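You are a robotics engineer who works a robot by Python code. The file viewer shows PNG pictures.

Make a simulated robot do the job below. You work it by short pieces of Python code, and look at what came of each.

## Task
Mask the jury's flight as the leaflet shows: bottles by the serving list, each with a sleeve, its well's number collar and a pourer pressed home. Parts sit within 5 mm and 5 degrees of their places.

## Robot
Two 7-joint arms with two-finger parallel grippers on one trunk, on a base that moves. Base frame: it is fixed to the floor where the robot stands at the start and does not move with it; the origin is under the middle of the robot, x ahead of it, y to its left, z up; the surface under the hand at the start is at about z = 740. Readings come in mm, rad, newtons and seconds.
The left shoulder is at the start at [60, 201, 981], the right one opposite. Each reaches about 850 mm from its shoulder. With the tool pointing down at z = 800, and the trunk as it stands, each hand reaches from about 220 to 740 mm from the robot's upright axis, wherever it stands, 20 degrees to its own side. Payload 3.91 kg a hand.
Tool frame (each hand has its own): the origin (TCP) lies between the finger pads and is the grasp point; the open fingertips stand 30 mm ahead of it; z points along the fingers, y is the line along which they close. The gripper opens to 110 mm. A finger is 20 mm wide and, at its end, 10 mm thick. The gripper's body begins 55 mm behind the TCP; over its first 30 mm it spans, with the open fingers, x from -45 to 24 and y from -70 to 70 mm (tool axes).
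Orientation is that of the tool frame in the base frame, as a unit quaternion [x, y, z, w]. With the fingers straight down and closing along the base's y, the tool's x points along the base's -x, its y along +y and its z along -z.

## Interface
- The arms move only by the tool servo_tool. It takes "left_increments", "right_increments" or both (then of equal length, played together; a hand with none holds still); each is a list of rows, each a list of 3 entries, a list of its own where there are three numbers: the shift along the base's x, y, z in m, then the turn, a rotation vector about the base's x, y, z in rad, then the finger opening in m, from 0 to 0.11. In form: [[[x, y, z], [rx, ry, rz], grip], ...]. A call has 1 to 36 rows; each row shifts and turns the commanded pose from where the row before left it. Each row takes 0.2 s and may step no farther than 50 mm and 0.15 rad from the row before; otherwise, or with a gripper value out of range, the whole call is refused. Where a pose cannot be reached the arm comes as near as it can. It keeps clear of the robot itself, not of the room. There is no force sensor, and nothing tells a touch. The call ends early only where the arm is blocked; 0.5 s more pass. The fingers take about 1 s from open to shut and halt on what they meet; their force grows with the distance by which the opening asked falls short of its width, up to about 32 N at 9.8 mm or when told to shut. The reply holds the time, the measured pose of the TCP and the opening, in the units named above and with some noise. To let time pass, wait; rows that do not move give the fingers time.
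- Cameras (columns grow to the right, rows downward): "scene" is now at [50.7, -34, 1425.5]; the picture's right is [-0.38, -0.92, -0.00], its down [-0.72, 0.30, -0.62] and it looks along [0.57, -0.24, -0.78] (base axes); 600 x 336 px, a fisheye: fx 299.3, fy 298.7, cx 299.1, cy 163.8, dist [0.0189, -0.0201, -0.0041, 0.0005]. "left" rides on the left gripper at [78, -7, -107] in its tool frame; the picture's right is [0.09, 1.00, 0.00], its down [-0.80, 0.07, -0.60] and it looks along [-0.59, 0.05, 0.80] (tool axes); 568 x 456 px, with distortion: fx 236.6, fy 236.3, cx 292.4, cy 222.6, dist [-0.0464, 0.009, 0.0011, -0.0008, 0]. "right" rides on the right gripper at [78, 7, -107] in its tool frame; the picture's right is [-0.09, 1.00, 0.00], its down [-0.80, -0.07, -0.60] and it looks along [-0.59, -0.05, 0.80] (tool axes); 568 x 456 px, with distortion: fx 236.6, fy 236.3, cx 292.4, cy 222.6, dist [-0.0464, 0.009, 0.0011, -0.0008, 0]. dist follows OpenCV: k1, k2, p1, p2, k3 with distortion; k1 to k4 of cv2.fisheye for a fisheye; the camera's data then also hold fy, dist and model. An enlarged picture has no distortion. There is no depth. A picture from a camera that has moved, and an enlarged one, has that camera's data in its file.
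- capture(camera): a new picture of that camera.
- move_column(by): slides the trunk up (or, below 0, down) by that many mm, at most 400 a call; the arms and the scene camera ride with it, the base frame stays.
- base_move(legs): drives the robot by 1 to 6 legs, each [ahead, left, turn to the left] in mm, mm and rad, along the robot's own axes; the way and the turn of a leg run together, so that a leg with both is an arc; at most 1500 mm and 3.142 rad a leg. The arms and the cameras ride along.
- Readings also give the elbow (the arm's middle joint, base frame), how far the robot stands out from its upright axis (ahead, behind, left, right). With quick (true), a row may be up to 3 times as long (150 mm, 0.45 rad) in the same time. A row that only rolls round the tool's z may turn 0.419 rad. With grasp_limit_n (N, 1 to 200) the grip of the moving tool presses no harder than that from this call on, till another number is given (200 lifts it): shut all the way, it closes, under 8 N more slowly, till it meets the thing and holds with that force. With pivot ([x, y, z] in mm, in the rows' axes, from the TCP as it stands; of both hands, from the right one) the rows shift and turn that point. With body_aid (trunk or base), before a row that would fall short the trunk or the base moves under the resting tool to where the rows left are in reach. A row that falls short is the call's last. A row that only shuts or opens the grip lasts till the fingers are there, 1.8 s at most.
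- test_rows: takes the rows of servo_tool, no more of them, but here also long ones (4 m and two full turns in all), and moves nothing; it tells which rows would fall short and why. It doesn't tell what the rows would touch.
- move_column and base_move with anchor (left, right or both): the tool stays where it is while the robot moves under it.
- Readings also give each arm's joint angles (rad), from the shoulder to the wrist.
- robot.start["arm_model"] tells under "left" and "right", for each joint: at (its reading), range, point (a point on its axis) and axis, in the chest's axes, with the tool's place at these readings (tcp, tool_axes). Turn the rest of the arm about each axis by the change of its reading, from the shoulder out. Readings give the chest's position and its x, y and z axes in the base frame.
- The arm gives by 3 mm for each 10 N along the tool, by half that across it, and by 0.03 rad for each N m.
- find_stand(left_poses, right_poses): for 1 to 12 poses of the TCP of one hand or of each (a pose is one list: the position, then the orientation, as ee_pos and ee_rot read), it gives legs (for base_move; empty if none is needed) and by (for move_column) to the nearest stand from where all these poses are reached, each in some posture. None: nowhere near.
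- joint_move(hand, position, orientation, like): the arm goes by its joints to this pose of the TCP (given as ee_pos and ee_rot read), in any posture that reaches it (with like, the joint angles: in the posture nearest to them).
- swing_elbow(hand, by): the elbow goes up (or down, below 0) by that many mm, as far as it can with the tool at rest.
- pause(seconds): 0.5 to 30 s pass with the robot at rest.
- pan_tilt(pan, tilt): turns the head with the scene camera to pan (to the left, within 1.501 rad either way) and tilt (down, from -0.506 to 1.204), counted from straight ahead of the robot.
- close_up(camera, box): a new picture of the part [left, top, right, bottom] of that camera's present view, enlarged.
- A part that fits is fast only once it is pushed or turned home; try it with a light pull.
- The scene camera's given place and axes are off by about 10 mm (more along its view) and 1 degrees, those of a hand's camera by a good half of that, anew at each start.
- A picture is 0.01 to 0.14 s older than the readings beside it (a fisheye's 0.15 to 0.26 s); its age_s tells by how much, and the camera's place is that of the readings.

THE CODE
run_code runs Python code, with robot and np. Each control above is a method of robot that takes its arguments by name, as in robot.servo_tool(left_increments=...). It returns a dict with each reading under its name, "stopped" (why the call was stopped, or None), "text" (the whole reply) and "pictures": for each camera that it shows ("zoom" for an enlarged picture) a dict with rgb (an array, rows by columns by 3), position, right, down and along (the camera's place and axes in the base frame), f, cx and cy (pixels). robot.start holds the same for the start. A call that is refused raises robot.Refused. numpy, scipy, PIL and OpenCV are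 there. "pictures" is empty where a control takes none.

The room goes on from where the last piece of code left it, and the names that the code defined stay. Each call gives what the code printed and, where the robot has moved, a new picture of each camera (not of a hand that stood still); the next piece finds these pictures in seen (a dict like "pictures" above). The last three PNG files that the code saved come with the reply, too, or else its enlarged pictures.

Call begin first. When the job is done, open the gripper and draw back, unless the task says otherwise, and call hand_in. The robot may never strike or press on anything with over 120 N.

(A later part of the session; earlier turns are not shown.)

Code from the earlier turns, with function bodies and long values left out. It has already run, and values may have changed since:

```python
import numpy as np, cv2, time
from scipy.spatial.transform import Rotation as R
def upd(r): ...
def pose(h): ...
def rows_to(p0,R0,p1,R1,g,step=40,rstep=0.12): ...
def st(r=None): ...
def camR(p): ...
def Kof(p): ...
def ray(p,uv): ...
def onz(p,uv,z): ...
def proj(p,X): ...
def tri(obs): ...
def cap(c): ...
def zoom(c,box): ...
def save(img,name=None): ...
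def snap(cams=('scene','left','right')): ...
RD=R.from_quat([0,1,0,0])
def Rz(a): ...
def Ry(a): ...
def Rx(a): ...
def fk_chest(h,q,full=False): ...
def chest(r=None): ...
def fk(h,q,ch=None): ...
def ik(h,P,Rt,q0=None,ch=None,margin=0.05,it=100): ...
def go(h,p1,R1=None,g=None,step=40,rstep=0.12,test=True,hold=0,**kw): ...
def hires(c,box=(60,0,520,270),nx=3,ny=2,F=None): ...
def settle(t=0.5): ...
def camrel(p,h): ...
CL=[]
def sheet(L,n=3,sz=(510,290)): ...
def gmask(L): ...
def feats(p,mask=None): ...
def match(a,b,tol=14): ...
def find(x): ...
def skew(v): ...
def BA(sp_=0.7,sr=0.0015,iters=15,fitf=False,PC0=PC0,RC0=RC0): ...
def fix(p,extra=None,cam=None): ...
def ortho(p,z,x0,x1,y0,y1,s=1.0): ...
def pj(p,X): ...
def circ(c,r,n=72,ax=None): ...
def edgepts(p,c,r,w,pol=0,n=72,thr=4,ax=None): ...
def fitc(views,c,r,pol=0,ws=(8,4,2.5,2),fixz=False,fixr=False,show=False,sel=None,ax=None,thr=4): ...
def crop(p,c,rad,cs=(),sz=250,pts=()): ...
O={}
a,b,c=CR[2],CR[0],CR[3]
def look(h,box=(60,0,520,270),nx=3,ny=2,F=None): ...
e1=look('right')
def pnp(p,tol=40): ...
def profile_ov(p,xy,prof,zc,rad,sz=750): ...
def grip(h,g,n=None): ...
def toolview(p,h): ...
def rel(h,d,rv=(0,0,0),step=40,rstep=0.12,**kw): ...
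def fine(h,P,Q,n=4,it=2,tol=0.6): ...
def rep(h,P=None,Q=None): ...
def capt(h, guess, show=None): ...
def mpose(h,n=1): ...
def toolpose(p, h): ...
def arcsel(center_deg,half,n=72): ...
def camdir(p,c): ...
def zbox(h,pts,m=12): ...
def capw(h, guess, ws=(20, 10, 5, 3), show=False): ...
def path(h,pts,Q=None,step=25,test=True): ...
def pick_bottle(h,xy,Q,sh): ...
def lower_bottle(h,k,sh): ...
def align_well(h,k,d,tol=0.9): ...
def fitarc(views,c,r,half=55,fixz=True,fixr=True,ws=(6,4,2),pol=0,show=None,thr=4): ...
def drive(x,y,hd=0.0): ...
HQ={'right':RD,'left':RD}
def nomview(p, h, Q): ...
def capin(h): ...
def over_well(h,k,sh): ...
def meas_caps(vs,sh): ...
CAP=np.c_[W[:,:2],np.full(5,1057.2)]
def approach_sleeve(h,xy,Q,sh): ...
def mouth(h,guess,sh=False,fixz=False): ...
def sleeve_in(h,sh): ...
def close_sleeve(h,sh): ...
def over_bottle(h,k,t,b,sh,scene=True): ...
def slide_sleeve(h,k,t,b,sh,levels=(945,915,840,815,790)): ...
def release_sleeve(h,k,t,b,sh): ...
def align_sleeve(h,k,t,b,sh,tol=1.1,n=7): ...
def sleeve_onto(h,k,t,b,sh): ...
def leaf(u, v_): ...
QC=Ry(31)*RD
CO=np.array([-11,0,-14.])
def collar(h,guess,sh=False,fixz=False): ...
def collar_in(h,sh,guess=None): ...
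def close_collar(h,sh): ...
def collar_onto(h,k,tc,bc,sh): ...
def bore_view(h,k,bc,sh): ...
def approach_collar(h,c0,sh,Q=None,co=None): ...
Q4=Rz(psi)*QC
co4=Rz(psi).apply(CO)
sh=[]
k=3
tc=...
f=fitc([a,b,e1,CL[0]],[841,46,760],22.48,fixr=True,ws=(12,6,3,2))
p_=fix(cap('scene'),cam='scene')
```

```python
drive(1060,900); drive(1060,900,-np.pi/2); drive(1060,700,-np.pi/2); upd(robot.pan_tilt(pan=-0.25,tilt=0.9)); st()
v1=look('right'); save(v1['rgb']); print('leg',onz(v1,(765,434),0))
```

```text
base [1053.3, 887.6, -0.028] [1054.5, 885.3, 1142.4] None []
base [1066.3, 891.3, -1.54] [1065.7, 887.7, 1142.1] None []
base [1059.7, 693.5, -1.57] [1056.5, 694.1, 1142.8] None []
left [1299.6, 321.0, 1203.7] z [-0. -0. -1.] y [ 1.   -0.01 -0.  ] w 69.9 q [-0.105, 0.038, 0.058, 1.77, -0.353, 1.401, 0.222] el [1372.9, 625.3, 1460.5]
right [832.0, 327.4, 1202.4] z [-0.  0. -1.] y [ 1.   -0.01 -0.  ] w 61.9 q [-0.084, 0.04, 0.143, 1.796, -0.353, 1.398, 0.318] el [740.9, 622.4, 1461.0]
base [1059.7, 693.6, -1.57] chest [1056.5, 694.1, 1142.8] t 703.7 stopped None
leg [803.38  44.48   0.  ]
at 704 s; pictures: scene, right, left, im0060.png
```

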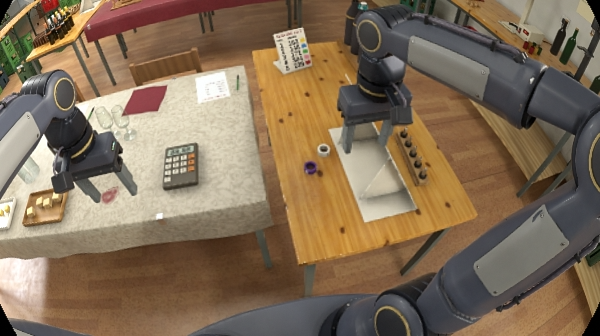

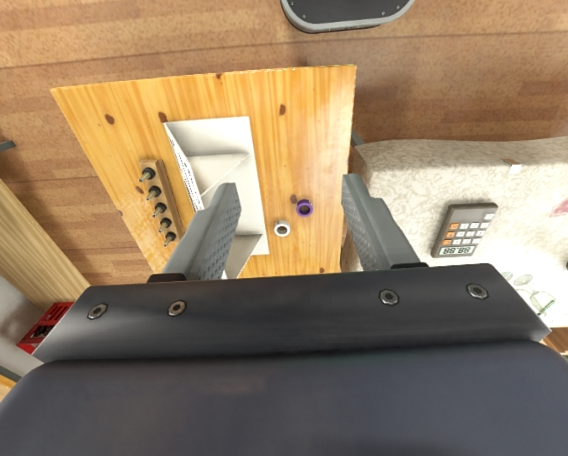

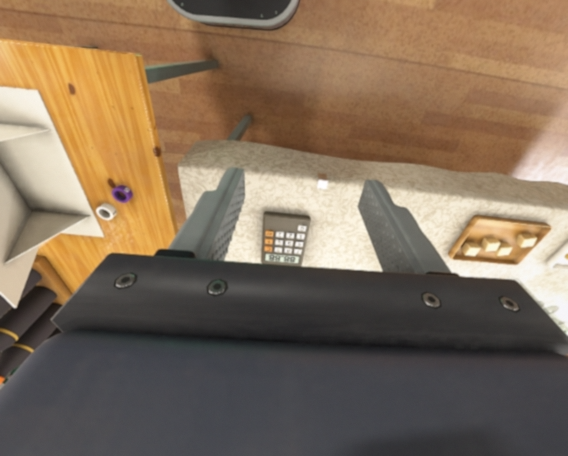

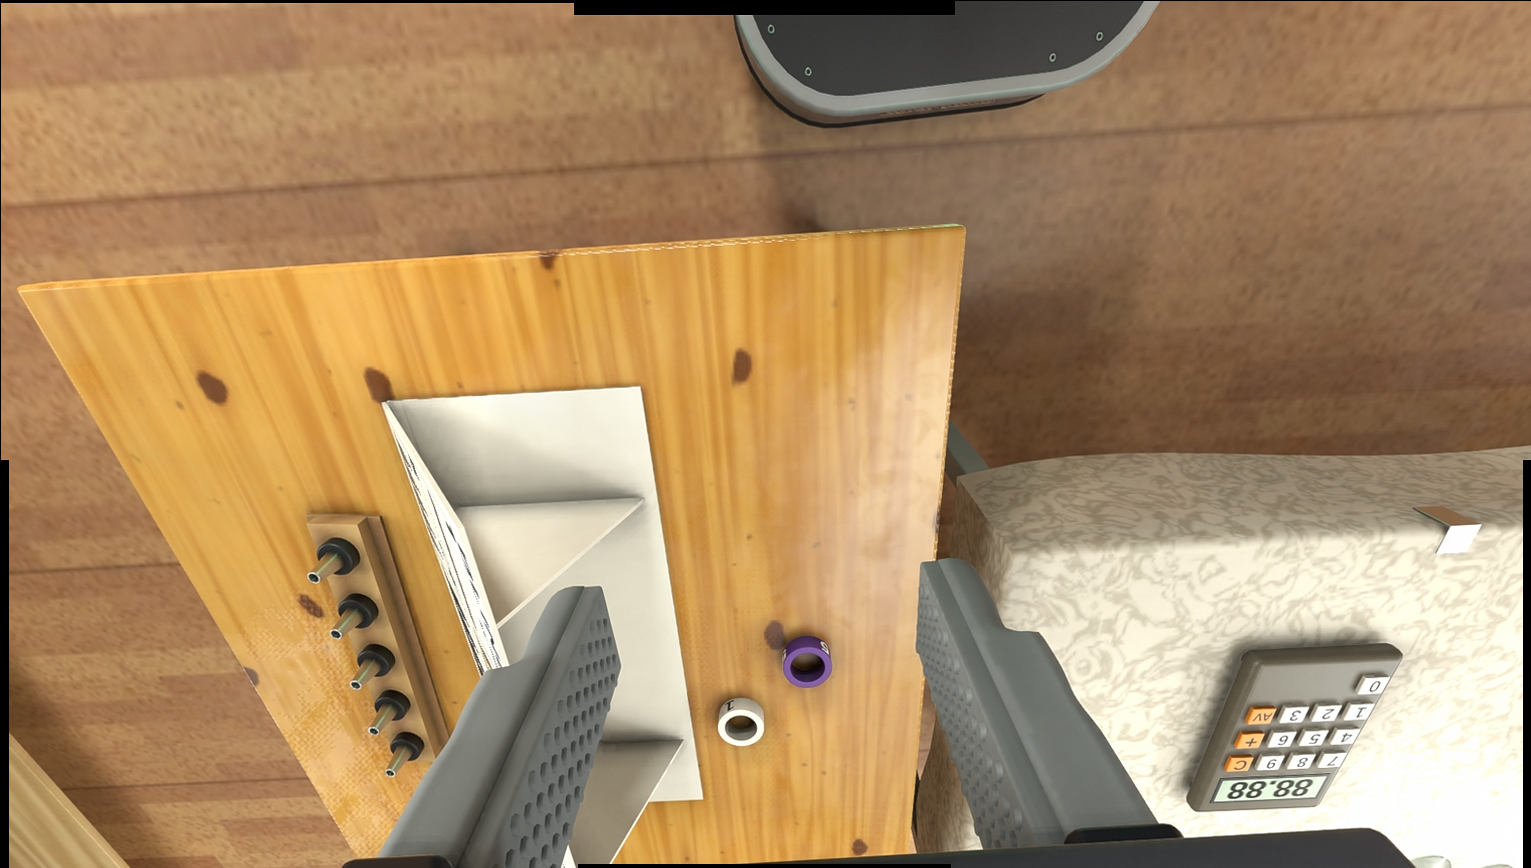

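```python
print('base front',onz(v1,(930,95),300),onz(v1,(930,120),50),'table corner',onz(v1,(963,227),740))
for nm,uv in (('c5',(807,665)),('c1',(741,724))):
    f=fitc([v1],onz(v1,uv,760),15.9,pol=1,fixr=True,fixz=True,ws=(6,3,2)); print(f); O[nm]=f[0][:3]
drive(1060,645,-np.pi/2)
path('right',[([860,130,1150],Rz(-40)*Ry(15)*RD),([*(O['c5'][:2]-CO[:2]),1080],QC),([*(O['c5'][:2]-CO[:2]),920],QC)],step=25); settle(); st()
p0,R0=pose('right'); print(robot.test_rows(right_increments=rows_to(p0,R0,O['c5']-CO,QC,0.062))['text'])
```

```text
base front [1023.86  461.5   300.  ] [1071.41  451.36   50.  ] table corner [966.53 364.6  740.  ]
(array([841.7 ,  40.29, 760.  ,  15.9 ]), 0.01, 72)
(array([772.17, -24.21, 760.  ,  15.9 ]), 0.25, 72)
base [1055.0, 645.0, -1.572] [1056.0, 642.0, 1142.4] None []
left [1299.6, 269.5, 1201.9] z [-0. -0. -1.] y [ 1.   -0.02 -0.  ] w 69.9 q [-0.106, 0.033, 0.059, 1.773, -0.353, 1.401, 0.222] el [1370.8, 570.2, 1457.4]
right [852.0, 42.3, 919.9] z [-0.51  0.   -0.86] y [0. 1. 0.] w 61.9 q [-0.094, 1.182, 0.112, 1.119, -1.049, 1.281, -0.866] el [836.5, 274.4, 1273.7]
base [1055.0, 645.1, -1.572] chest [1056.4, 641.7, 1142.4] t 710.8 stopped None
every row is in reach
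at 711 s; pictures: scene, right, left
```

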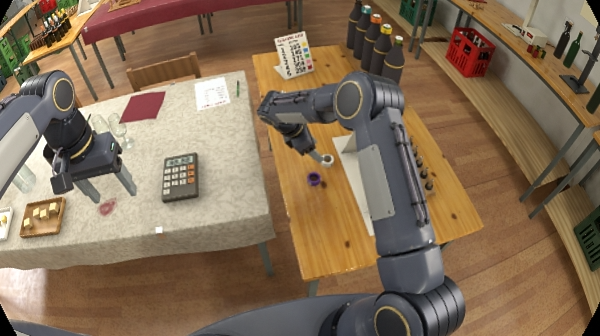

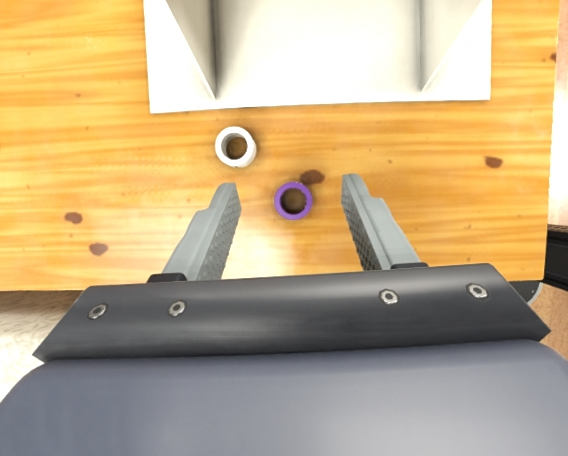

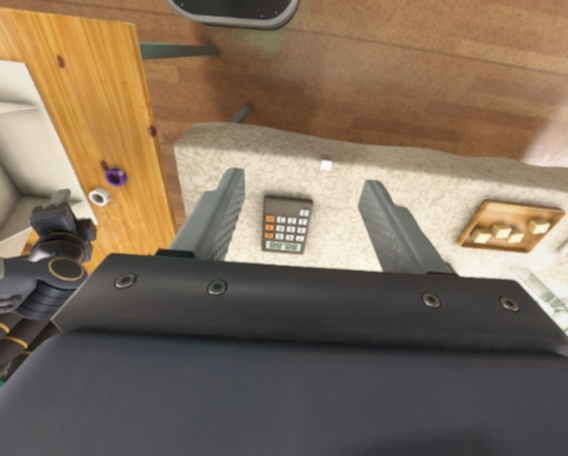

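```python
sh=[]
try:
    approach_collar('right',O['c5'],sh); st(); tcR,bcR=close_collar('right',sh)
    p,_=pose('right'); path('right',[([p[0],p[1],1080],QC),([830,150,1160],Rz(-45)*QC),([800,280,1190],Rz(-90)*QC)],step=25); settle(); st()
    tcR,bcR=collar_in('right',sh)
finally: sheet(sh,5,(300,300))
```

```text
hover [842.21  40.59 760.15] [851.81  42.62 919.66] (0.25, 72)
mid [842.97  40.83 761.55] [852.42  41.83 805.37] (0.24, 72)
low [843.56  40.89 761.77] [-1.52  0.33 -1.6 ] (0.24, 72)
low [842.21  41.11 760.27] [-0.88  0.97  0.11] (0.24, 72)
left [1299.7, 269.5, 1201.9] z [-0. -0. -1.] y [ 1.   -0.02 -0.  ] w 69.9 q [-0.106, 0.033, 0.059, 1.773, -0.353, 1.401, 0.222] el [1370.8, 570.2, 1457.4]
right [854.3, 39.9, 774.3] z [-0.51  0.   -0.86] y [0. 1. 0.] w 61.9 q [-0.033, 1.515, 0.066, 0.906, -1.114, 1.143, -0.806] el [858.3, 246.7, 1167.7]
base [1055.0, 645.1, -1.572] chest [1056.5, 641.6, 1142.1] t 715.7 stopped None
right [853.8  41.9 774.6] w 43.4  q [-0.04  1.51  0.07  0.91 -1.11  1.14 -0.81]
collar top [-11.35   0.38 -13.68] (0.23, 63) bore bottom (array([-11.34,   0.29, -33.18,  15.96]), 0.22, 72)
left [1299.2, 269.5, 1202.0] z [-0. -0. -1.] y [ 1.   -0.02 -0.  ] w 69.9 q [-0.106, 0.037, 0.058, 1.772, -0.353, 1.401, 0.222] el [1372.7, 569.9, 1459.1]
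right [798.5, 279.0, 1192.5] z [-0.01  0.52 -0.85] y [ 1.    0.   -0.01] w 43.4 q [-0.08, 0.337, -0.021, 1.52, -0.278, 1.861, 0.155] el [754.0, 472.3, 1444.7]
base [1055.0, 645.1, -1.572] chest [1055.2, 642.6, 1142.9] t 726.6 stopped None
collar top [-11.31   0.36 -13.75] (0.2, 64) bore bottom (array([-11.29,   0.29, -33.25,  15.97]), 0.23, 72)
at 727 s; pictures: scene, right, im0061.png
```

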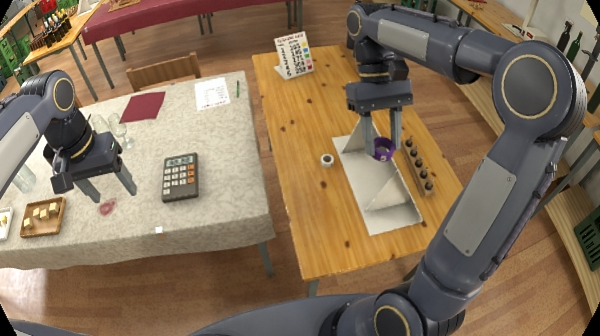

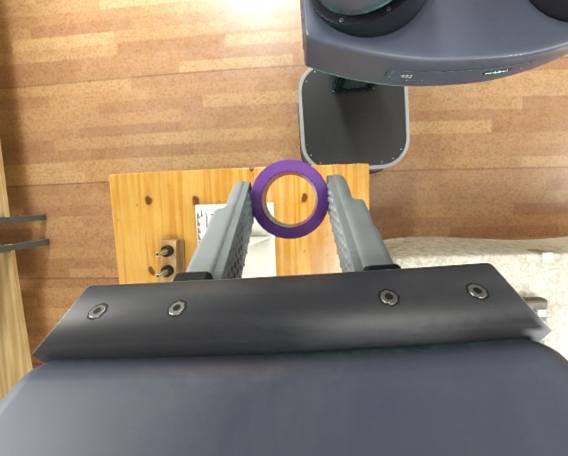

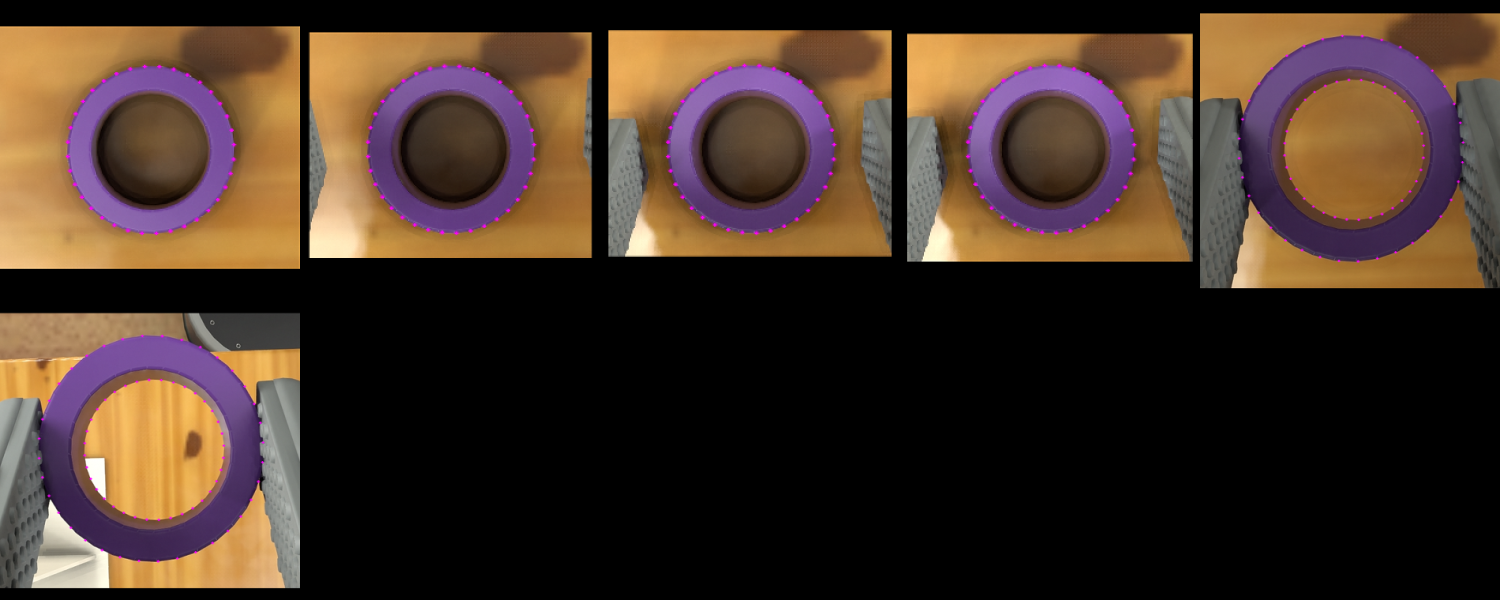

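```python
drive(1055,700,-np.pi/2); drive(720,700,-np.pi/2); drive(720,645,-np.pi/2); upd(robot.pan_tilt(pan=0.15,tilt=0.9))
grip('left',0.062); psi=25; Q1=Rz(psi)*QC; co1=Rz(psi).apply(CO); xy=O['c1'][:2]-co1[:2]
path('left',[([870,130,1150],Rz(-30)*Ry(15)*RD),([xy[0]+25,xy[1]+10,1060],Q1),([*xy,920],Q1)],step=25); settle(); st()
p0,R0=pose('left'); print(robot.test_rows(left_increments=rows_to(p0,R0,O['c1']-co1,Q1,0.062))['text'])
```

```text
base [1058.2, 697.7, -1.573] [1056.1, 697.6, 1142.3] None []
base [717.0, 701.5, -1.57] [717.1, 698.7, 1142.9] None []
base [718.4, 647.4, -1.567] [720.0, 643.5, 1141.9] None []
left [778.9, -19.5, 920.2] z [-0.46 -0.22 -0.86] y [-0.43  0.91 -0.  ] w 62.0 q [-0.096, 1.171, -0.089, 1.056, 0.318, 0.709, 1.815] el [941.4, 272.6, 1276.4]
right [463.7, 279.7, 1192.8] z [-0.    0.51 -0.86] y [ 1.  0. -0.] w 43.5 q [-0.08, 0.326, -0.019, 1.527, -0.274, 1.855, 0.154] el [417.6, 474.5, 1445.6]
base [718.4, 647.5, -1.567] chest [718.6, 641.8, 1142.7] t 741.4 stopped None
every row is in reach
at 741 s; pictures: scene, right, left
```

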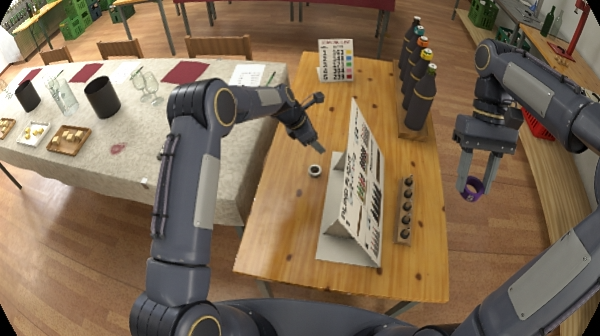

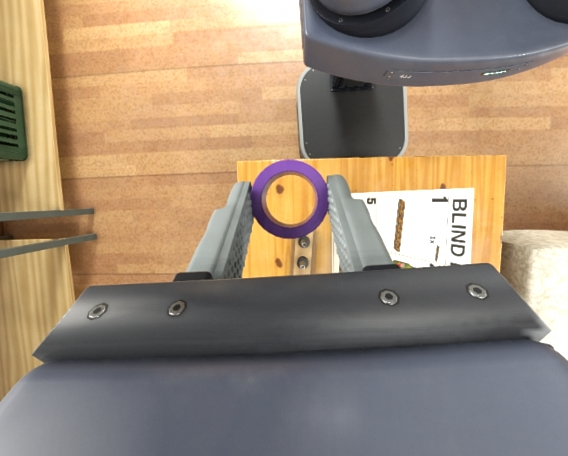

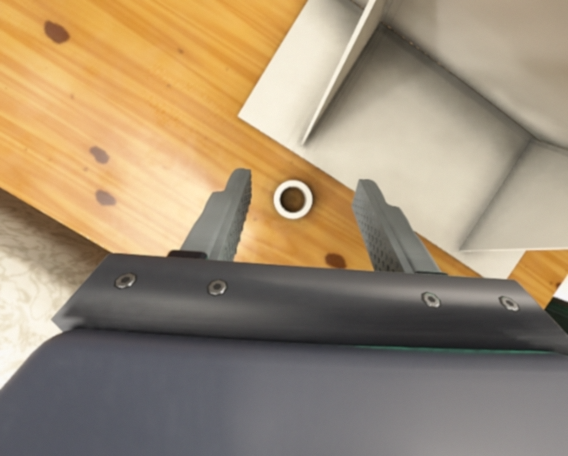

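```python
def collar_in(h,sh,guess=None):
    z=nomview(fix(zoom(h,[240,148,362,250]),cam=h),h,HQ[h]); g=CO if guess is None else guess
    f=fitc([z],g,22.48,pol=0,fixr=True,fixz=True,ws=(22,12,6)); f=fitc([z],f[0][:3],22.48,pol=0,fixr=True,ws=(8,4,2)); t=f[0][:3]
    b=fitc([z],t-[0,0,19.5],15.9,pol=0,fixz=True,ws=(6,4,2))
    print('collar top',t,f[1:],'bore bottom',b); sh.append(crop(z,t,30,[(t,22.48),(b[0][:3],b[0][3])],380))
    return t,b[0][:3]
sh=[]
try:
    approach_collar('left',O['c1'],sh,Q1,co1); st(); tcL,bcL=close_collar('left',sh)
    p,_=pose('left'); path('left',[([p[0]+5,p[1]+3,900],Q1),([p[0]+25,p[1]+15,1070],Q1),([900,150,1160],Rz(-40)*QC),([950,280,1190],Rz(-90)*QC)],step=28); settle(); st()
    tcL,bcL=collar_in('left',sh)
finally: sheet(sh,5,(300,300))
```

```text
hover [773.05 -23.88 761.11] [779.46 -20.48 919.8 ] (0.23, 72)
mid [773.17 -23.76 762.42] [781.86 -20.15 805.15] (0.25, 72)
low [773.09 -23.14 761.24] [-0.44 -0.2  -2.09] (0.25, 72)
low [773.86 -22.32 761.06] [-0.03 -0.16 -0.18] (0.24, 72)
left [782.8, -18.7, 775.1] z [-0.47 -0.21 -0.86] y [-0.42  0.91  0.01] w 62.0 q [0.028, 1.489, -0.037, 0.871, 0.346, 0.593, 1.669] el [940.9, 249.0, 1167.5]
right [463.8, 279.7, 1192.8] z [-0.    0.51 -0.86] y [ 1.  0. -0.] w 43.5 q [-0.08, 0.326, -0.019, 1.527, -0.274, 1.855, 0.154] el [417.6, 474.5, 1445.6]
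base [718.4, 647.5, -1.567] chest [718.6, 641.7, 1142.7] t 746.3 stopped None
left [783.1 -18.6 774.9] w 44.2  q [ 0.03  1.49 -0.03  0.87  0.35  0.59  1.66]
collar top [-11.76   0.51 -13.68] (0.23, 69) bore bottom (array([-11.71,   0.31, -33.18,  15.92]), 0.14, 66)
left [950.3, 278.8, 1189.2] z [-0.    0.52 -0.86] y [ 1. -0. -0.] w 44.2 q [0.014, 0.356, 0.185, 1.531, -0.274, 1.864, 0.274] el [1031.4, 468.3, 1437.8]
right [463.7, 278.4, 1192.5] z [-0.    0.51 -0.86] y [ 1.    0.01 -0.  ] w 43.5 q [-0.08, 0.33, -0.019, 1.52, -0.274, 1.861, 0.154] el [416.6, 474.6, 1444.6]
base [718.4, 647.5, -1.567] chest [719.6, 643.1, 1141.2] t 759.0 stopped None
collar top [-11.69   0.5  -13.7 ] (0.21, 68) bore bottom (array([-11.64,   0.35, -33.2 ,  15.95]), 0.24, 62)
at 759 s; pictures: scene, left, im0062.png
```

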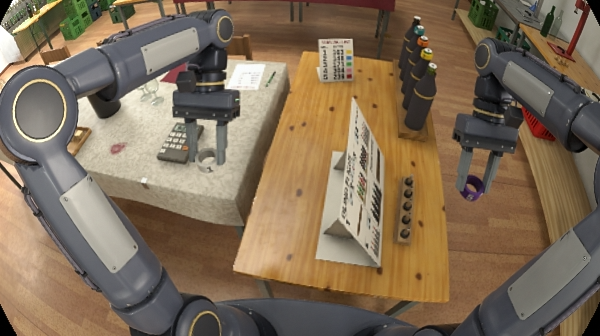

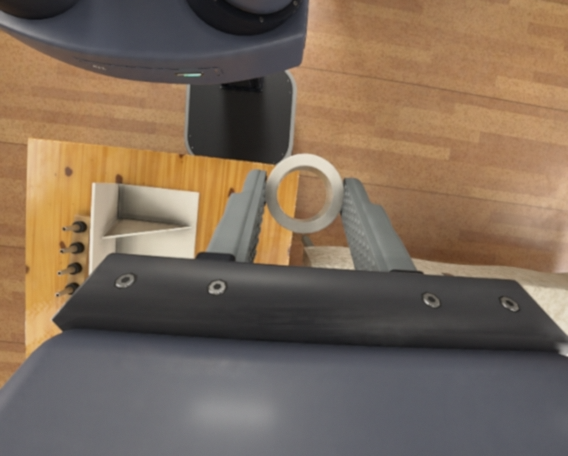

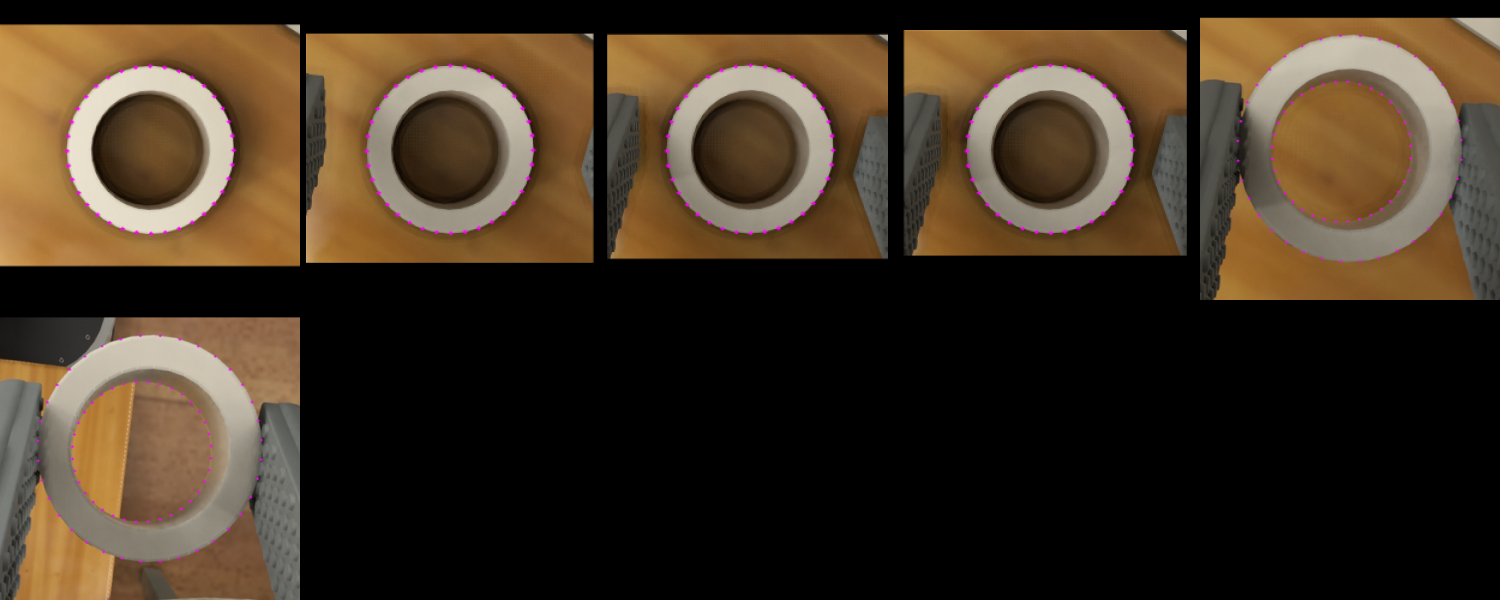

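```python
drive(720,920,-np.pi/2); drive(720,920,0); drive(-70,920,0); drive(-60,-490,0); drive(20,-500,0); upd(robot.pan_tilt(pan=0,tilt=0.85)); st()
sh=[]; k=0
try:
    tcL,bcL=collar_in('left',sh,tcL)
    path('left',[[*(CAP[k][:2]-tcL[:2]),1118]],QC,step=20); settle(); rep('left')
    print(collar_onto('left',k,tcL,bcL,sh))
finally: sheet(sh[-10:],5,(300,300))
```

```text
base [725.4, 911.7, -1.565] [721.2, 909.7, 1140.4] None []
base [711.3, 914.6, 0.026] [714.2, 914.8, 1140.9] None []
base [-60.7, 930.2, -0.003] [-59.1, 931.2, 1140.4] None []
base [-69.2, -409.0, -0.016] [-67.7, -408.2, 1141.3] None []
base [18.4, -500.0, 0.0] [22.8, -497.4, 1140.6] None []
left [386.6, -268.8, 1189.4] z [-0.52  0.   -0.86] y [ 0.01  1.   -0.  ] w 44.2 q [0.014, 0.356, 0.185, 1.531, -0.274, 1.864, 0.274] el [195.5, -186.6, 1438.6]
right [386.0, -753.7, 1193.3] z [-0.51 -0.   -0.86] y [-0.  1. -0.] w 43.5 q [-0.08, 0.33, -0.019, 1.52, -0.274, 1.861, 0.154] el [186.6, -798.1, 1446.0]
base [18.3, -499.9, 0.0] chest [24.1, -497.4, 1139.8] t 779.0 stopped None
collar top [-11.71   0.5  -13.71] (0.24, 68) bore bottom (array([-11.61,   0.39, -33.21,  15.92]), 0.19, 72)
left [ 413.1 -300.8 1116.9] w 44.2  q [-0.01  0.52  0.17  1.56 -0.28  1.67  0.34]
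bottom z 1083.5 cap-CAP [0.4 1.5] r 5.20 (0.02, 71) => move [-0.89  2.27] tilt mrad [-0.9  -2.06  5.38]
bottom z 1064.1 cap-CAP [0.49 1.37] r 4.76 (0.42, 72) => move [ 0.29 -2.58] tilt mrad [-2.01 -0.49 -4.3 ]
bottom z 1063.7 cap-CAP [0.28 0.75] r 4.68 (0.56, 72) => move [ 0.02 -0.2 ] tilt mrad [-2.56 -1.38 -5.76]
collar top [-11.7    0.48 -13.64] (0.25, 68) bore bottom (array([-11.62,   0.3 , -33.14,  15.87]), 0.23, 72)
bottom z 1054.5 cap-CAP [-0.44  0.63] r 4.69 (0.69, 72) => move [0.64 0.52] tilt mrad [-2.81 -1.72 -6.47]
collar top [-11.7    0.48 -13.64] (0.23, 68) bore bottom (array([-11.12,   0.63, -33.14,  16.37]), 0.37, 52)
bottom z 1040.4 cap-CAP [0.16 0.7 ] r 5.30 (0.23, 72) => move [1.01 1.1 ] tilt mrad [-2.88 -0.76 -4.8 ]
collar top [-11.7    0.47 -13.67] (0.25, 64) bore bottom (array([-11.53,   0.56, -33.17,  16.34]), 0.45, 22)
bottom z 1029.7 cap-CAP [0.84 1.37] r 4.59 (0.64, 61) => move [ 0.73 -0.9 ] tilt mrad [-1.29  3.11 -4.28]
collar at [ 400.96 -298.97 1049.16] [-0.04  1.53 -8.04] (0.24, 72)
True
at 793 s; pictures: scene, right, left, im0063.png
```

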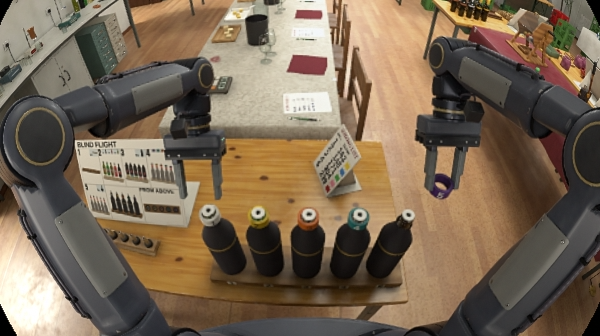

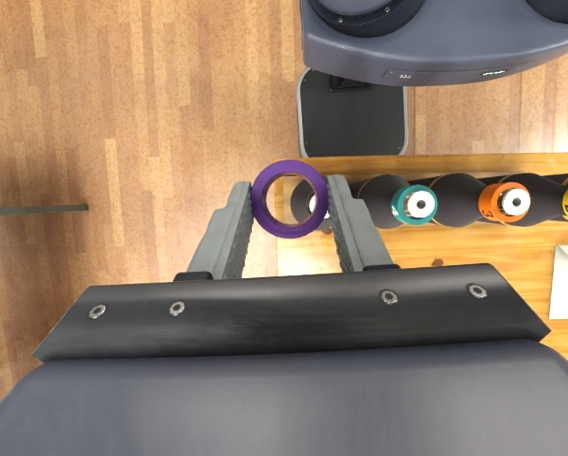

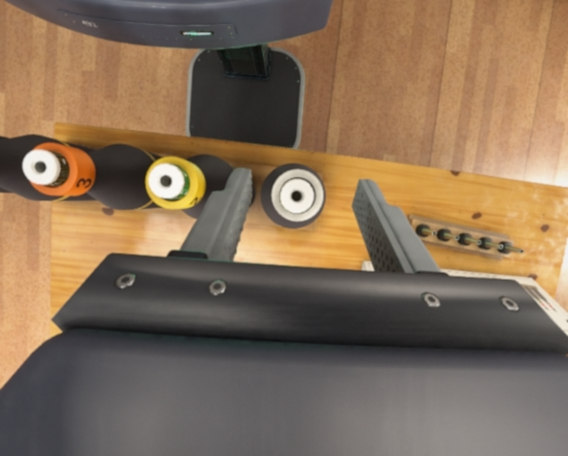

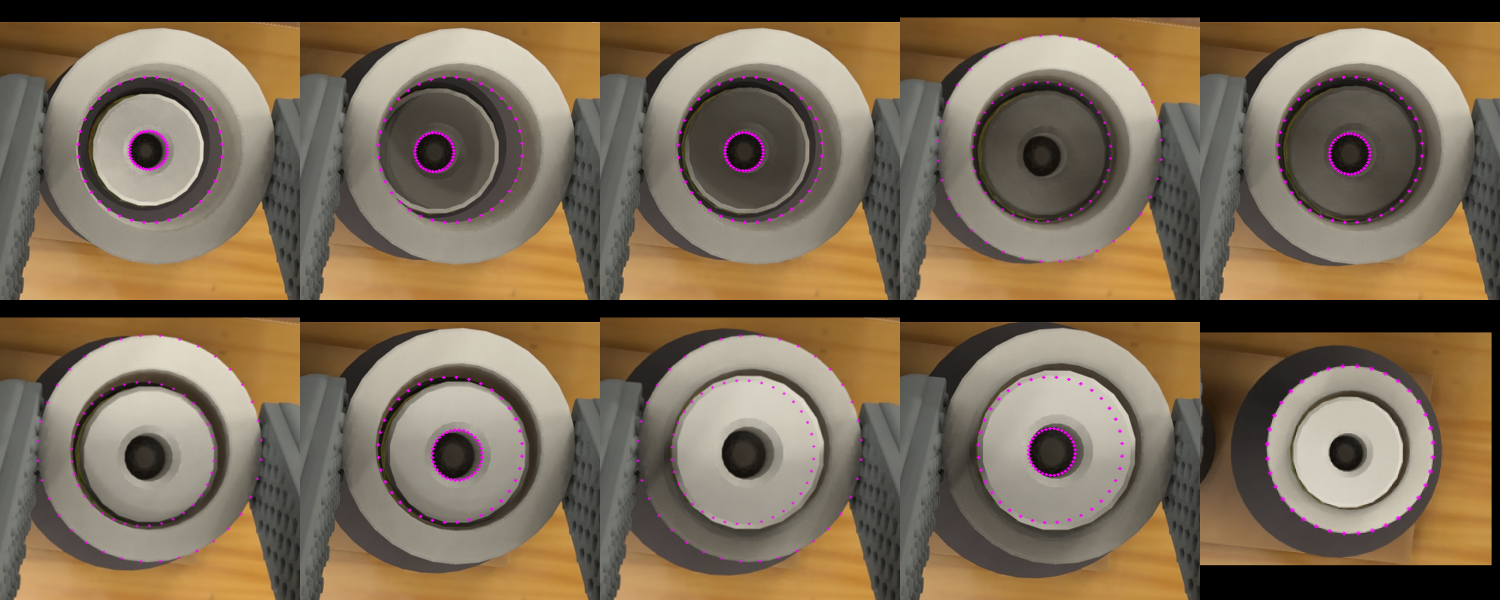

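```python
sh=[]; k=4
try:
    path('left',[[400,-200,1200]],RD)
    tcR,bcR=collar_in('right',sh,tcR)
    path('right',[[*(CAP[k][:2]-tcR[:2]),1118]],QC,step=20); settle(); rep('right')
    print(collar_onto('right',k,tcR,bcR,sh))
finally: sheet(sh[-10:],5,(300,300))
path('right',[[400,-780,1200]],RD)
s2=look('scene',(190,160,430,310),2,1); save(s2['rgb'])
```

```text
collar top [-11.3    0.36 -13.74] (0.21, 64) bore bottom (array([-11.26,   0.3 , -33.24,  15.95]), 0.23, 71)
right [ 394.4 -725.5 1115.6] w 43.5  q [-0.08  0.45 -0.02  1.64 -0.26  1.64  0.22]
bottom z 1082.3 cap-CAP [-0.35  0.39] r 4.85 (0.22, 72) => move [0.09 0.92] tilt mrad [-0.73 -1.74  3.96]
bottom z 1064.8 cap-CAP [-1.29 -0.56] r 4.82 (0.24, 72) => move [-1.08 -1.27] tilt mrad [-1.66  1.33 -4.86]
bottom z 1066.2 cap-CAP [-1.17  0.22] r 4.88 (0.01, 72) => move [-0.19  0.55] tilt mrad [-2.55  0.56 -4.78]
collar top [-11.29   0.36 -13.74] (0.2, 66) bore bottom (array([-11.22,   0.13, -33.24,  15.8 ]), 0.34, 54)
bottom z 1052.4 cap-CAP [0.95 0.89] r 4.90 (0.04, 72) => move [-0.03  0.69] tilt mrad [-1.14 -2.19 -3.8 ]
collar top [-11.28   0.36 -13.72] (0.21, 66) bore bottom (array([-11.21,   0.43, -33.22,  15.54]), 0.48, 43)
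bottom z 1040.0 cap-CAP [0.04 0.76] r 4.86 (0.2, 70) => move [0.5  1.21] tilt mrad [-2.05 -0.73 -3.57]
collar top [-11.28   0.36 -13.73] (0.2, 63) bore bottom (array([-11.31,   0.04, -33.23,  16.61]), 0.29, 21)
bottom z 1029.5 cap-CAP [-0.11  1.82] r 4.85 (0.21, 71) => move [-0.12  0.22] tilt mrad [ 0.69  0.07 -3.5 ]
collar at [ 383.84 -724.47 1048.7 ] [ 0.04  0.13 -8.5 ] (0.24, 70)
True
at 810 s; pictures: scene, right, left, im0064.png, im0065.png
```

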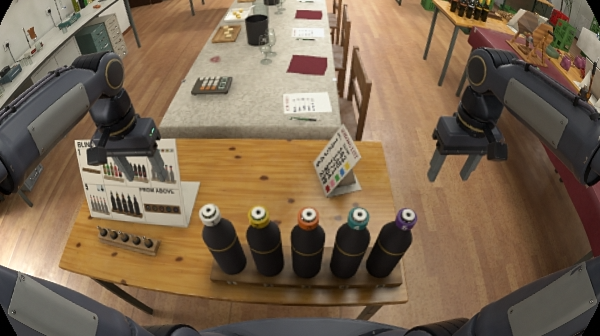

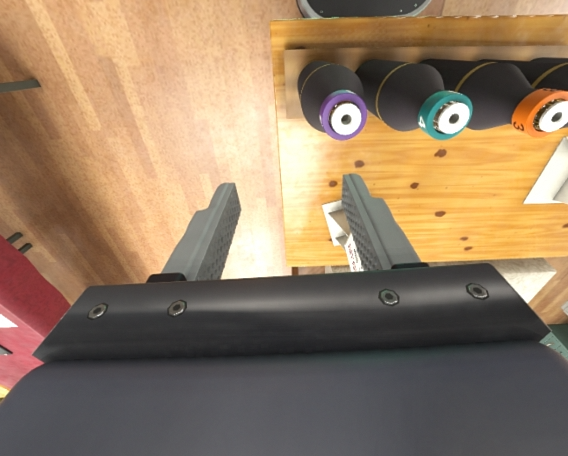

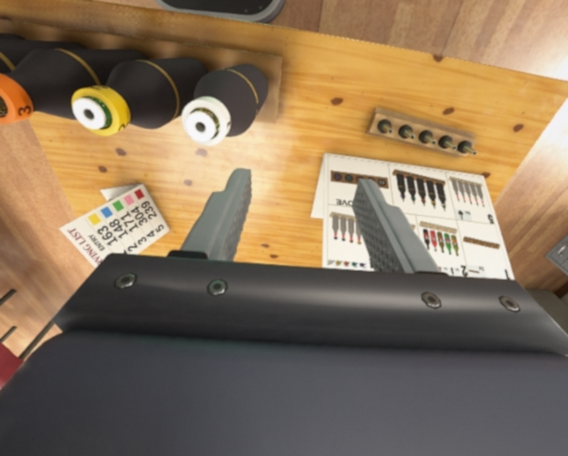

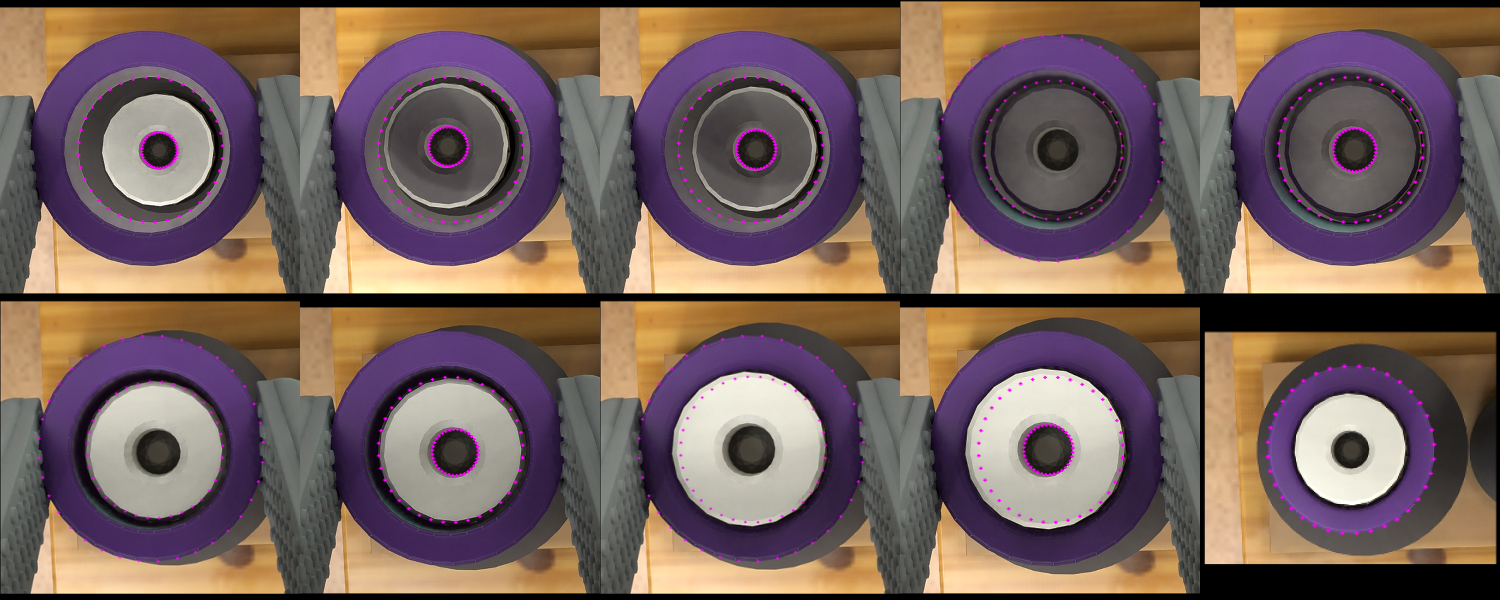

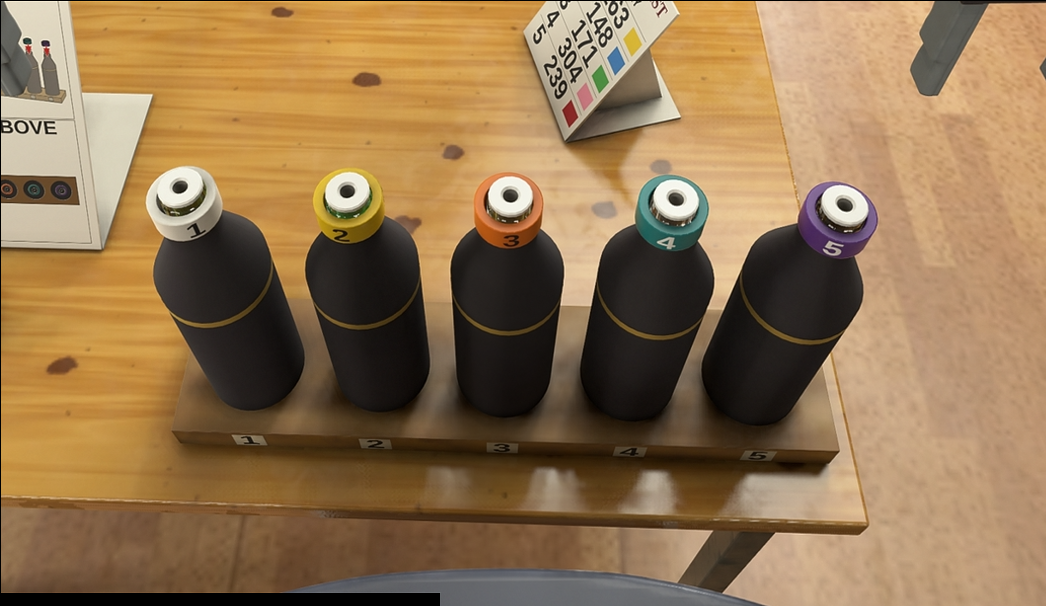

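```python
path('right',[[400,-700,1200]],RD); path('left',[[330,-100,1200]],RD)
drive(0,-500); drive(0,130); upd(robot.pan_tilt(pan=-0.1,tilt=1.0))
PQ=Rz(83.1)*RD; HQ['right']=RD
PP=np.array([O['p1']+(np.array([470.6,191.6,806.5])-O['p1'])*i/4 for i in range(5)])
path('right',[([420,-30,1000],Rz(40)*RD),([*PP[0][:2],880],PQ)],step=25); settle(); st()
zp1=zbox('right',np.vstack([circ(PP[0],18),circ(PP[0]-[0,0,45],22)]),4)
zp2=zbox('scene',np.vstack([circ(PP[0],18),circ(PP[0]-[0,0,45],22)]),14)
path('right',[([PP[0][0]-50,PP[0][1],870],Ry(-30)*RD)],step=25); settle()
zp3=zbox('right',np.vstack([circ(PP[0],18),circ(PP[0]-[0,0,45],22)]),4)
sh=[]; f=fitc([zp1,zp2,zp3],PP[0],4.7,pol=0,ws=(10,6,3,2),show=sh); print(f)
save(np.hstack([crop(v,PP[0]-[0,0,25],38,[(f[0][:3],f[0][3]),([*f[0][:2],772],13.5),([*f[0][:2],762],13.5)],500) for v in (zp1,zp2,zp3)]))
```

```text
base [2.0, -497.3, 0.002] [3.8, -497.4, 1141.1] None []
base [-3.1, 139.6, 0.009] [-0.6, 142.0, 1141.5] None []
left [307.0, 544.9, 1199.2] z [ 0.   -0.01 -1.  ] y [-0.01  1.   -0.01] w 62.2 q [0.278, -0.129, -0.086, 1.758, -0.337, 1.395, -0.323] el [14.0, 448.6, 1460.8]
right [447.3, -7.4, 878.0] z [ 0.  0. -1.] y [-0.99  0.12 -0.  ] w 62.2 q [0.023, 0.883, 0.113, 1.847, -0.84, 0.602, -0.648] el [321.7, -138.3, 1340.8]
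base [-3.1, 139.4, 0.009] chest [-0.4, 142.1, 1140.4] t 822.7 stopped None
(array([447.06,  -7.19, 806.48,   3.69]), 0.25, 129)
at 827 s; pictures: scene, right, left, im0066.png
```

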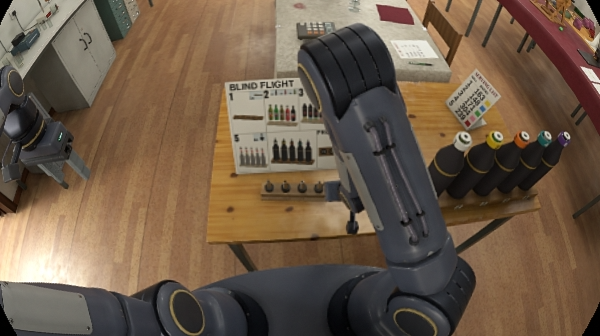

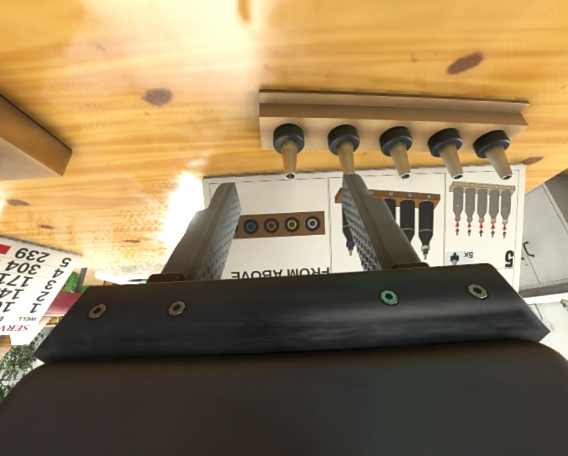

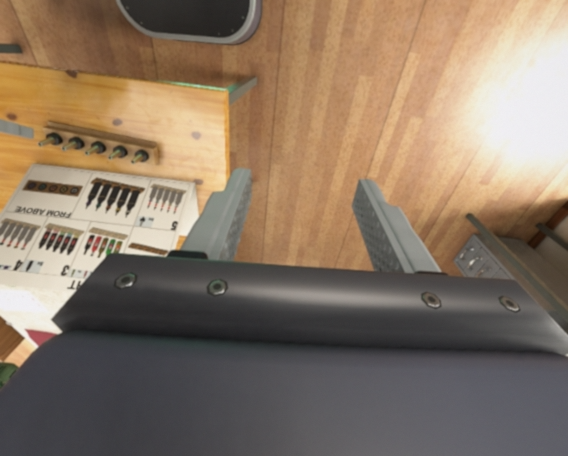

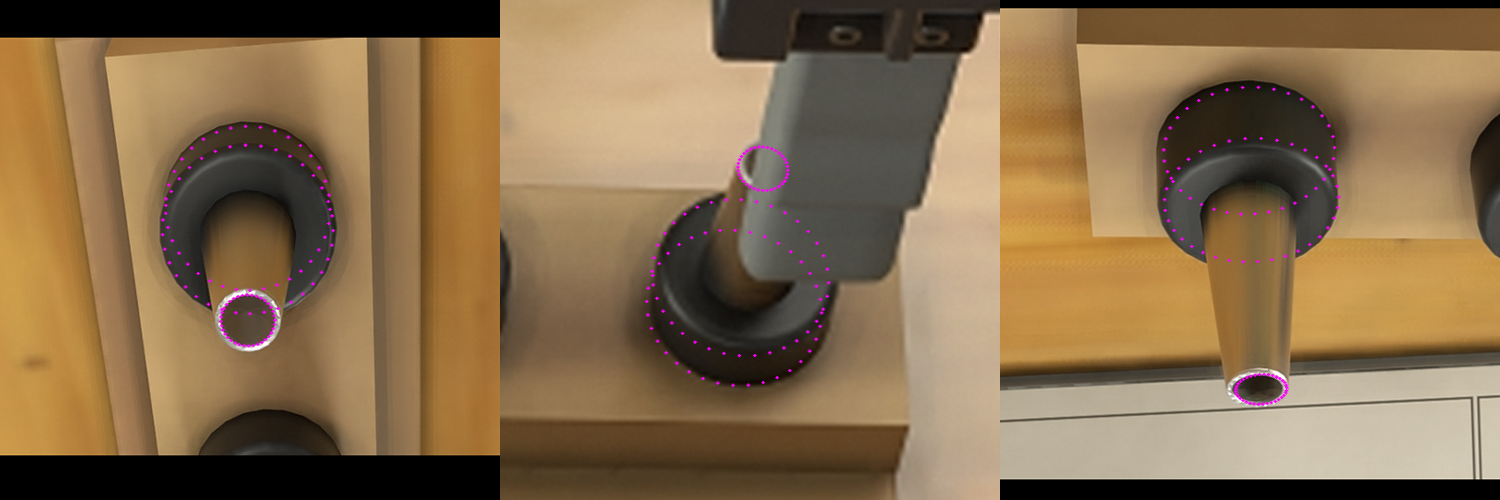

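```python
print(fitarc([zp1,zp3],[447,-7.2,761.5],14,70,False,False,(8,4,2),pol=1))
FH=45.0
def pourer(h,guess,sh,tool=False,Q=None):
    # guess = spout top centre; returns spout top and flange bottom centres
    guess=np.array(guess,float)
    if tool: z=nomview(fix(zoom(h,[250,160,345,262]),cam=h),h,HQ[h]); p=np.zeros(3); Rt=None
    else: z=zbox(h,np.vstack([circ(guess,9),circ(guess-[0,0,FH],19)]),4); p,Rt=toolpose(z,h)
    s=z['f']/np.linalg.norm(z['position']-guess)
    f=fitc([z],guess,3.7,pol=1,fixr=True,fixz=True,ws=(2.5*s,1.5*s,0.7*s,4)); f=fitc([z],f[0][:3],3.7,pol=1,fixr=False,fixz=True,ws=(4,3,2))
    g=fitarc([z],f[0][:3]-[0,0,FH],14,75,pol=1,ws=(1.5*s,0.7*s,4,2)); g=fitarc([z],g[0][:3],14,80,pol=1,fixr=False,ws=(4,2))
    sh.append(crop(z,guess-[0,0,25],32,[(f[0][:3],f[0][3]),(g[0][:3],g[0][3])],380))
    print('  spout',f,'flange',g)
    return f[0][:3],g[0][:3],p,Rt
sh=[]; grip('right',0.045); PP[0]=[447,-7.3,806.5]
path('right',[([*PP[0][:2],900],Rz(40)*RD),([*PP[0][:2],850],PQ)],step=20); settle()
t,fb,p,Rt=pourer('right',PP[0],sh); print(p)
rel('right',[*(fb[:2]-p[:2]),812-p[2]],(PQ*R.from_matrix(Rt).inv()).as_rotvec(),step=10); settle()
t,fb,p,Rt=pourer('right',PP[0],sh); print(p)
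rel('right',[*(fb[:2]-p[:2]),795-p[2]],step=5); settle()
t,fb,p,Rt=pourer('right',PP[0],sh); print(p,fb-p); st()
sheet(sh,4,(380,380))
```

```text
(array([446.95,  -7.51, 760.95,  13.65]), 0.38, 87)
  spout (array([445.06,  -7.11, 806.5 ,   3.7 ]), 0.22, 72) flange (array([445.06,  -7.02, 761.5 ,  14.13]), 0.24, 53)
[446.03  -7.06 851.24]
  spout (array([446.96,  -6.44, 806.5 ,   3.73]), 0.24, 72) flange (array([446.9 ,  -6.78, 761.5 ,  14.19]), 0.25, 62)
[445.64  -5.65 814.54]
  spout (array([446.47,  -6.93, 806.5 ,   3.72]), 0.24, 72) flange (array([446.42,  -7.26, 761.5 ,  14.15]), 0.25, 57)
[447.11  -8.8  793.33] [ -0.69   1.54 -31.83]
left [307.1, 544.7, 1199.1] z [ 0.   -0.01 -1.  ] y [-0.01  1.   -0.01] w 62.2 q [0.278, -0.129, -0.084, 1.758, -0.337, 1.396, -0.323] el [15.3, 446.9, 1454.4]
right [447.7, -8.5, 792.9] z [-0. -0. -1.] y [-0.99  0.12  0.  ] w 44.7 q [-0.031, 1.108, -0.054, 1.761, -0.852, 0.407, -0.623] el [363.9, -99.9, 1285.3]
base [-3.1, 139.4, 0.009] chest [0.4, 141.2, 1139.7] t 835.6 stopped None
at 836 s; pictures: scene, right, im0067.png
```

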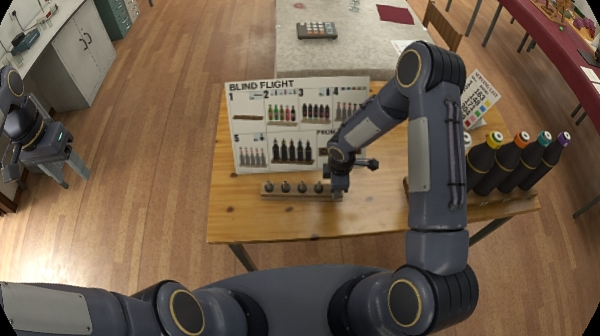

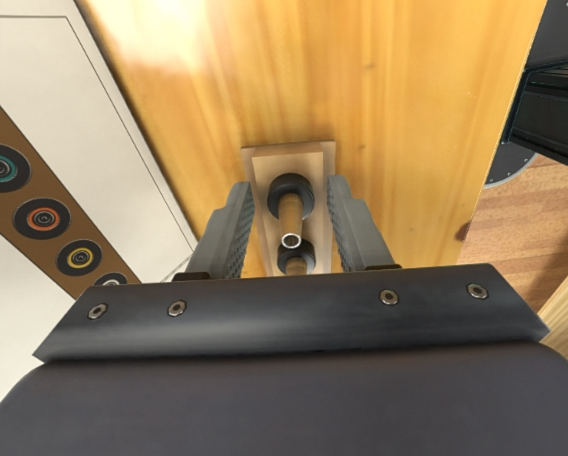

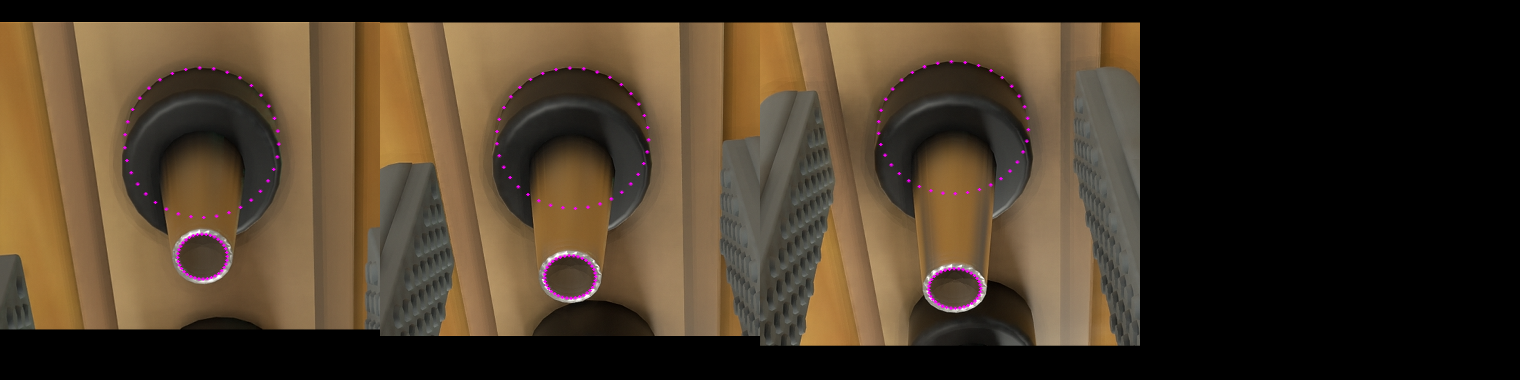

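```python
sh=[]
rel('right',[-0.6,1.3,0]); settle(); t,fb,p,Rt=pourer('right',PP[0],sh); print(fb-p)
grip('right',0.034); grip('right',0.0,n=200); settle(); rep('right')
tp,fp,_,_=pourer('right',[0,0,13],sh,True)
rel('right',[0,0,6],step=2); settle(); tp,fp,_,_=pourer('right',tp,sh,True)
zs=zbox('scene',np.vstack([circ(PP[0],30),circ(PP[1]-[0,0,60],30)]),6); sh.append(crop(zs,PP[0]-[0,-20,40],60,[],380))
sheet(sh,4,(380,380))
```

```text
spout (array([445.62,  -6.62, 806.5 ,   3.78]), 0.13, 72) flange (array([445.47,  -7.37, 761.5 ,  14.28]), 0.26, 55)
[ -0.29   0.84 -33.15]
right [446.9  -8.3 794.2] w 26.6  q [-0.03  1.11 -0.06  1.77 -0.85  0.39 -0.62]
  spout (array([ 0.32,  0.11, 13.  ,  3.73]), 0.21, 72) flange (array([ -0.15,   0.3 , -32.  ,  14.08]), 0.24, 50)
  spout (array([ 0.32,  0.11, 13.  ,  3.73]), 0.23, 71) flange (array([ -0.46,   0.37, -32.  ,  13.83]), 0.31, 38)
at 840 s; pictures: scene, right, im0068.png
```

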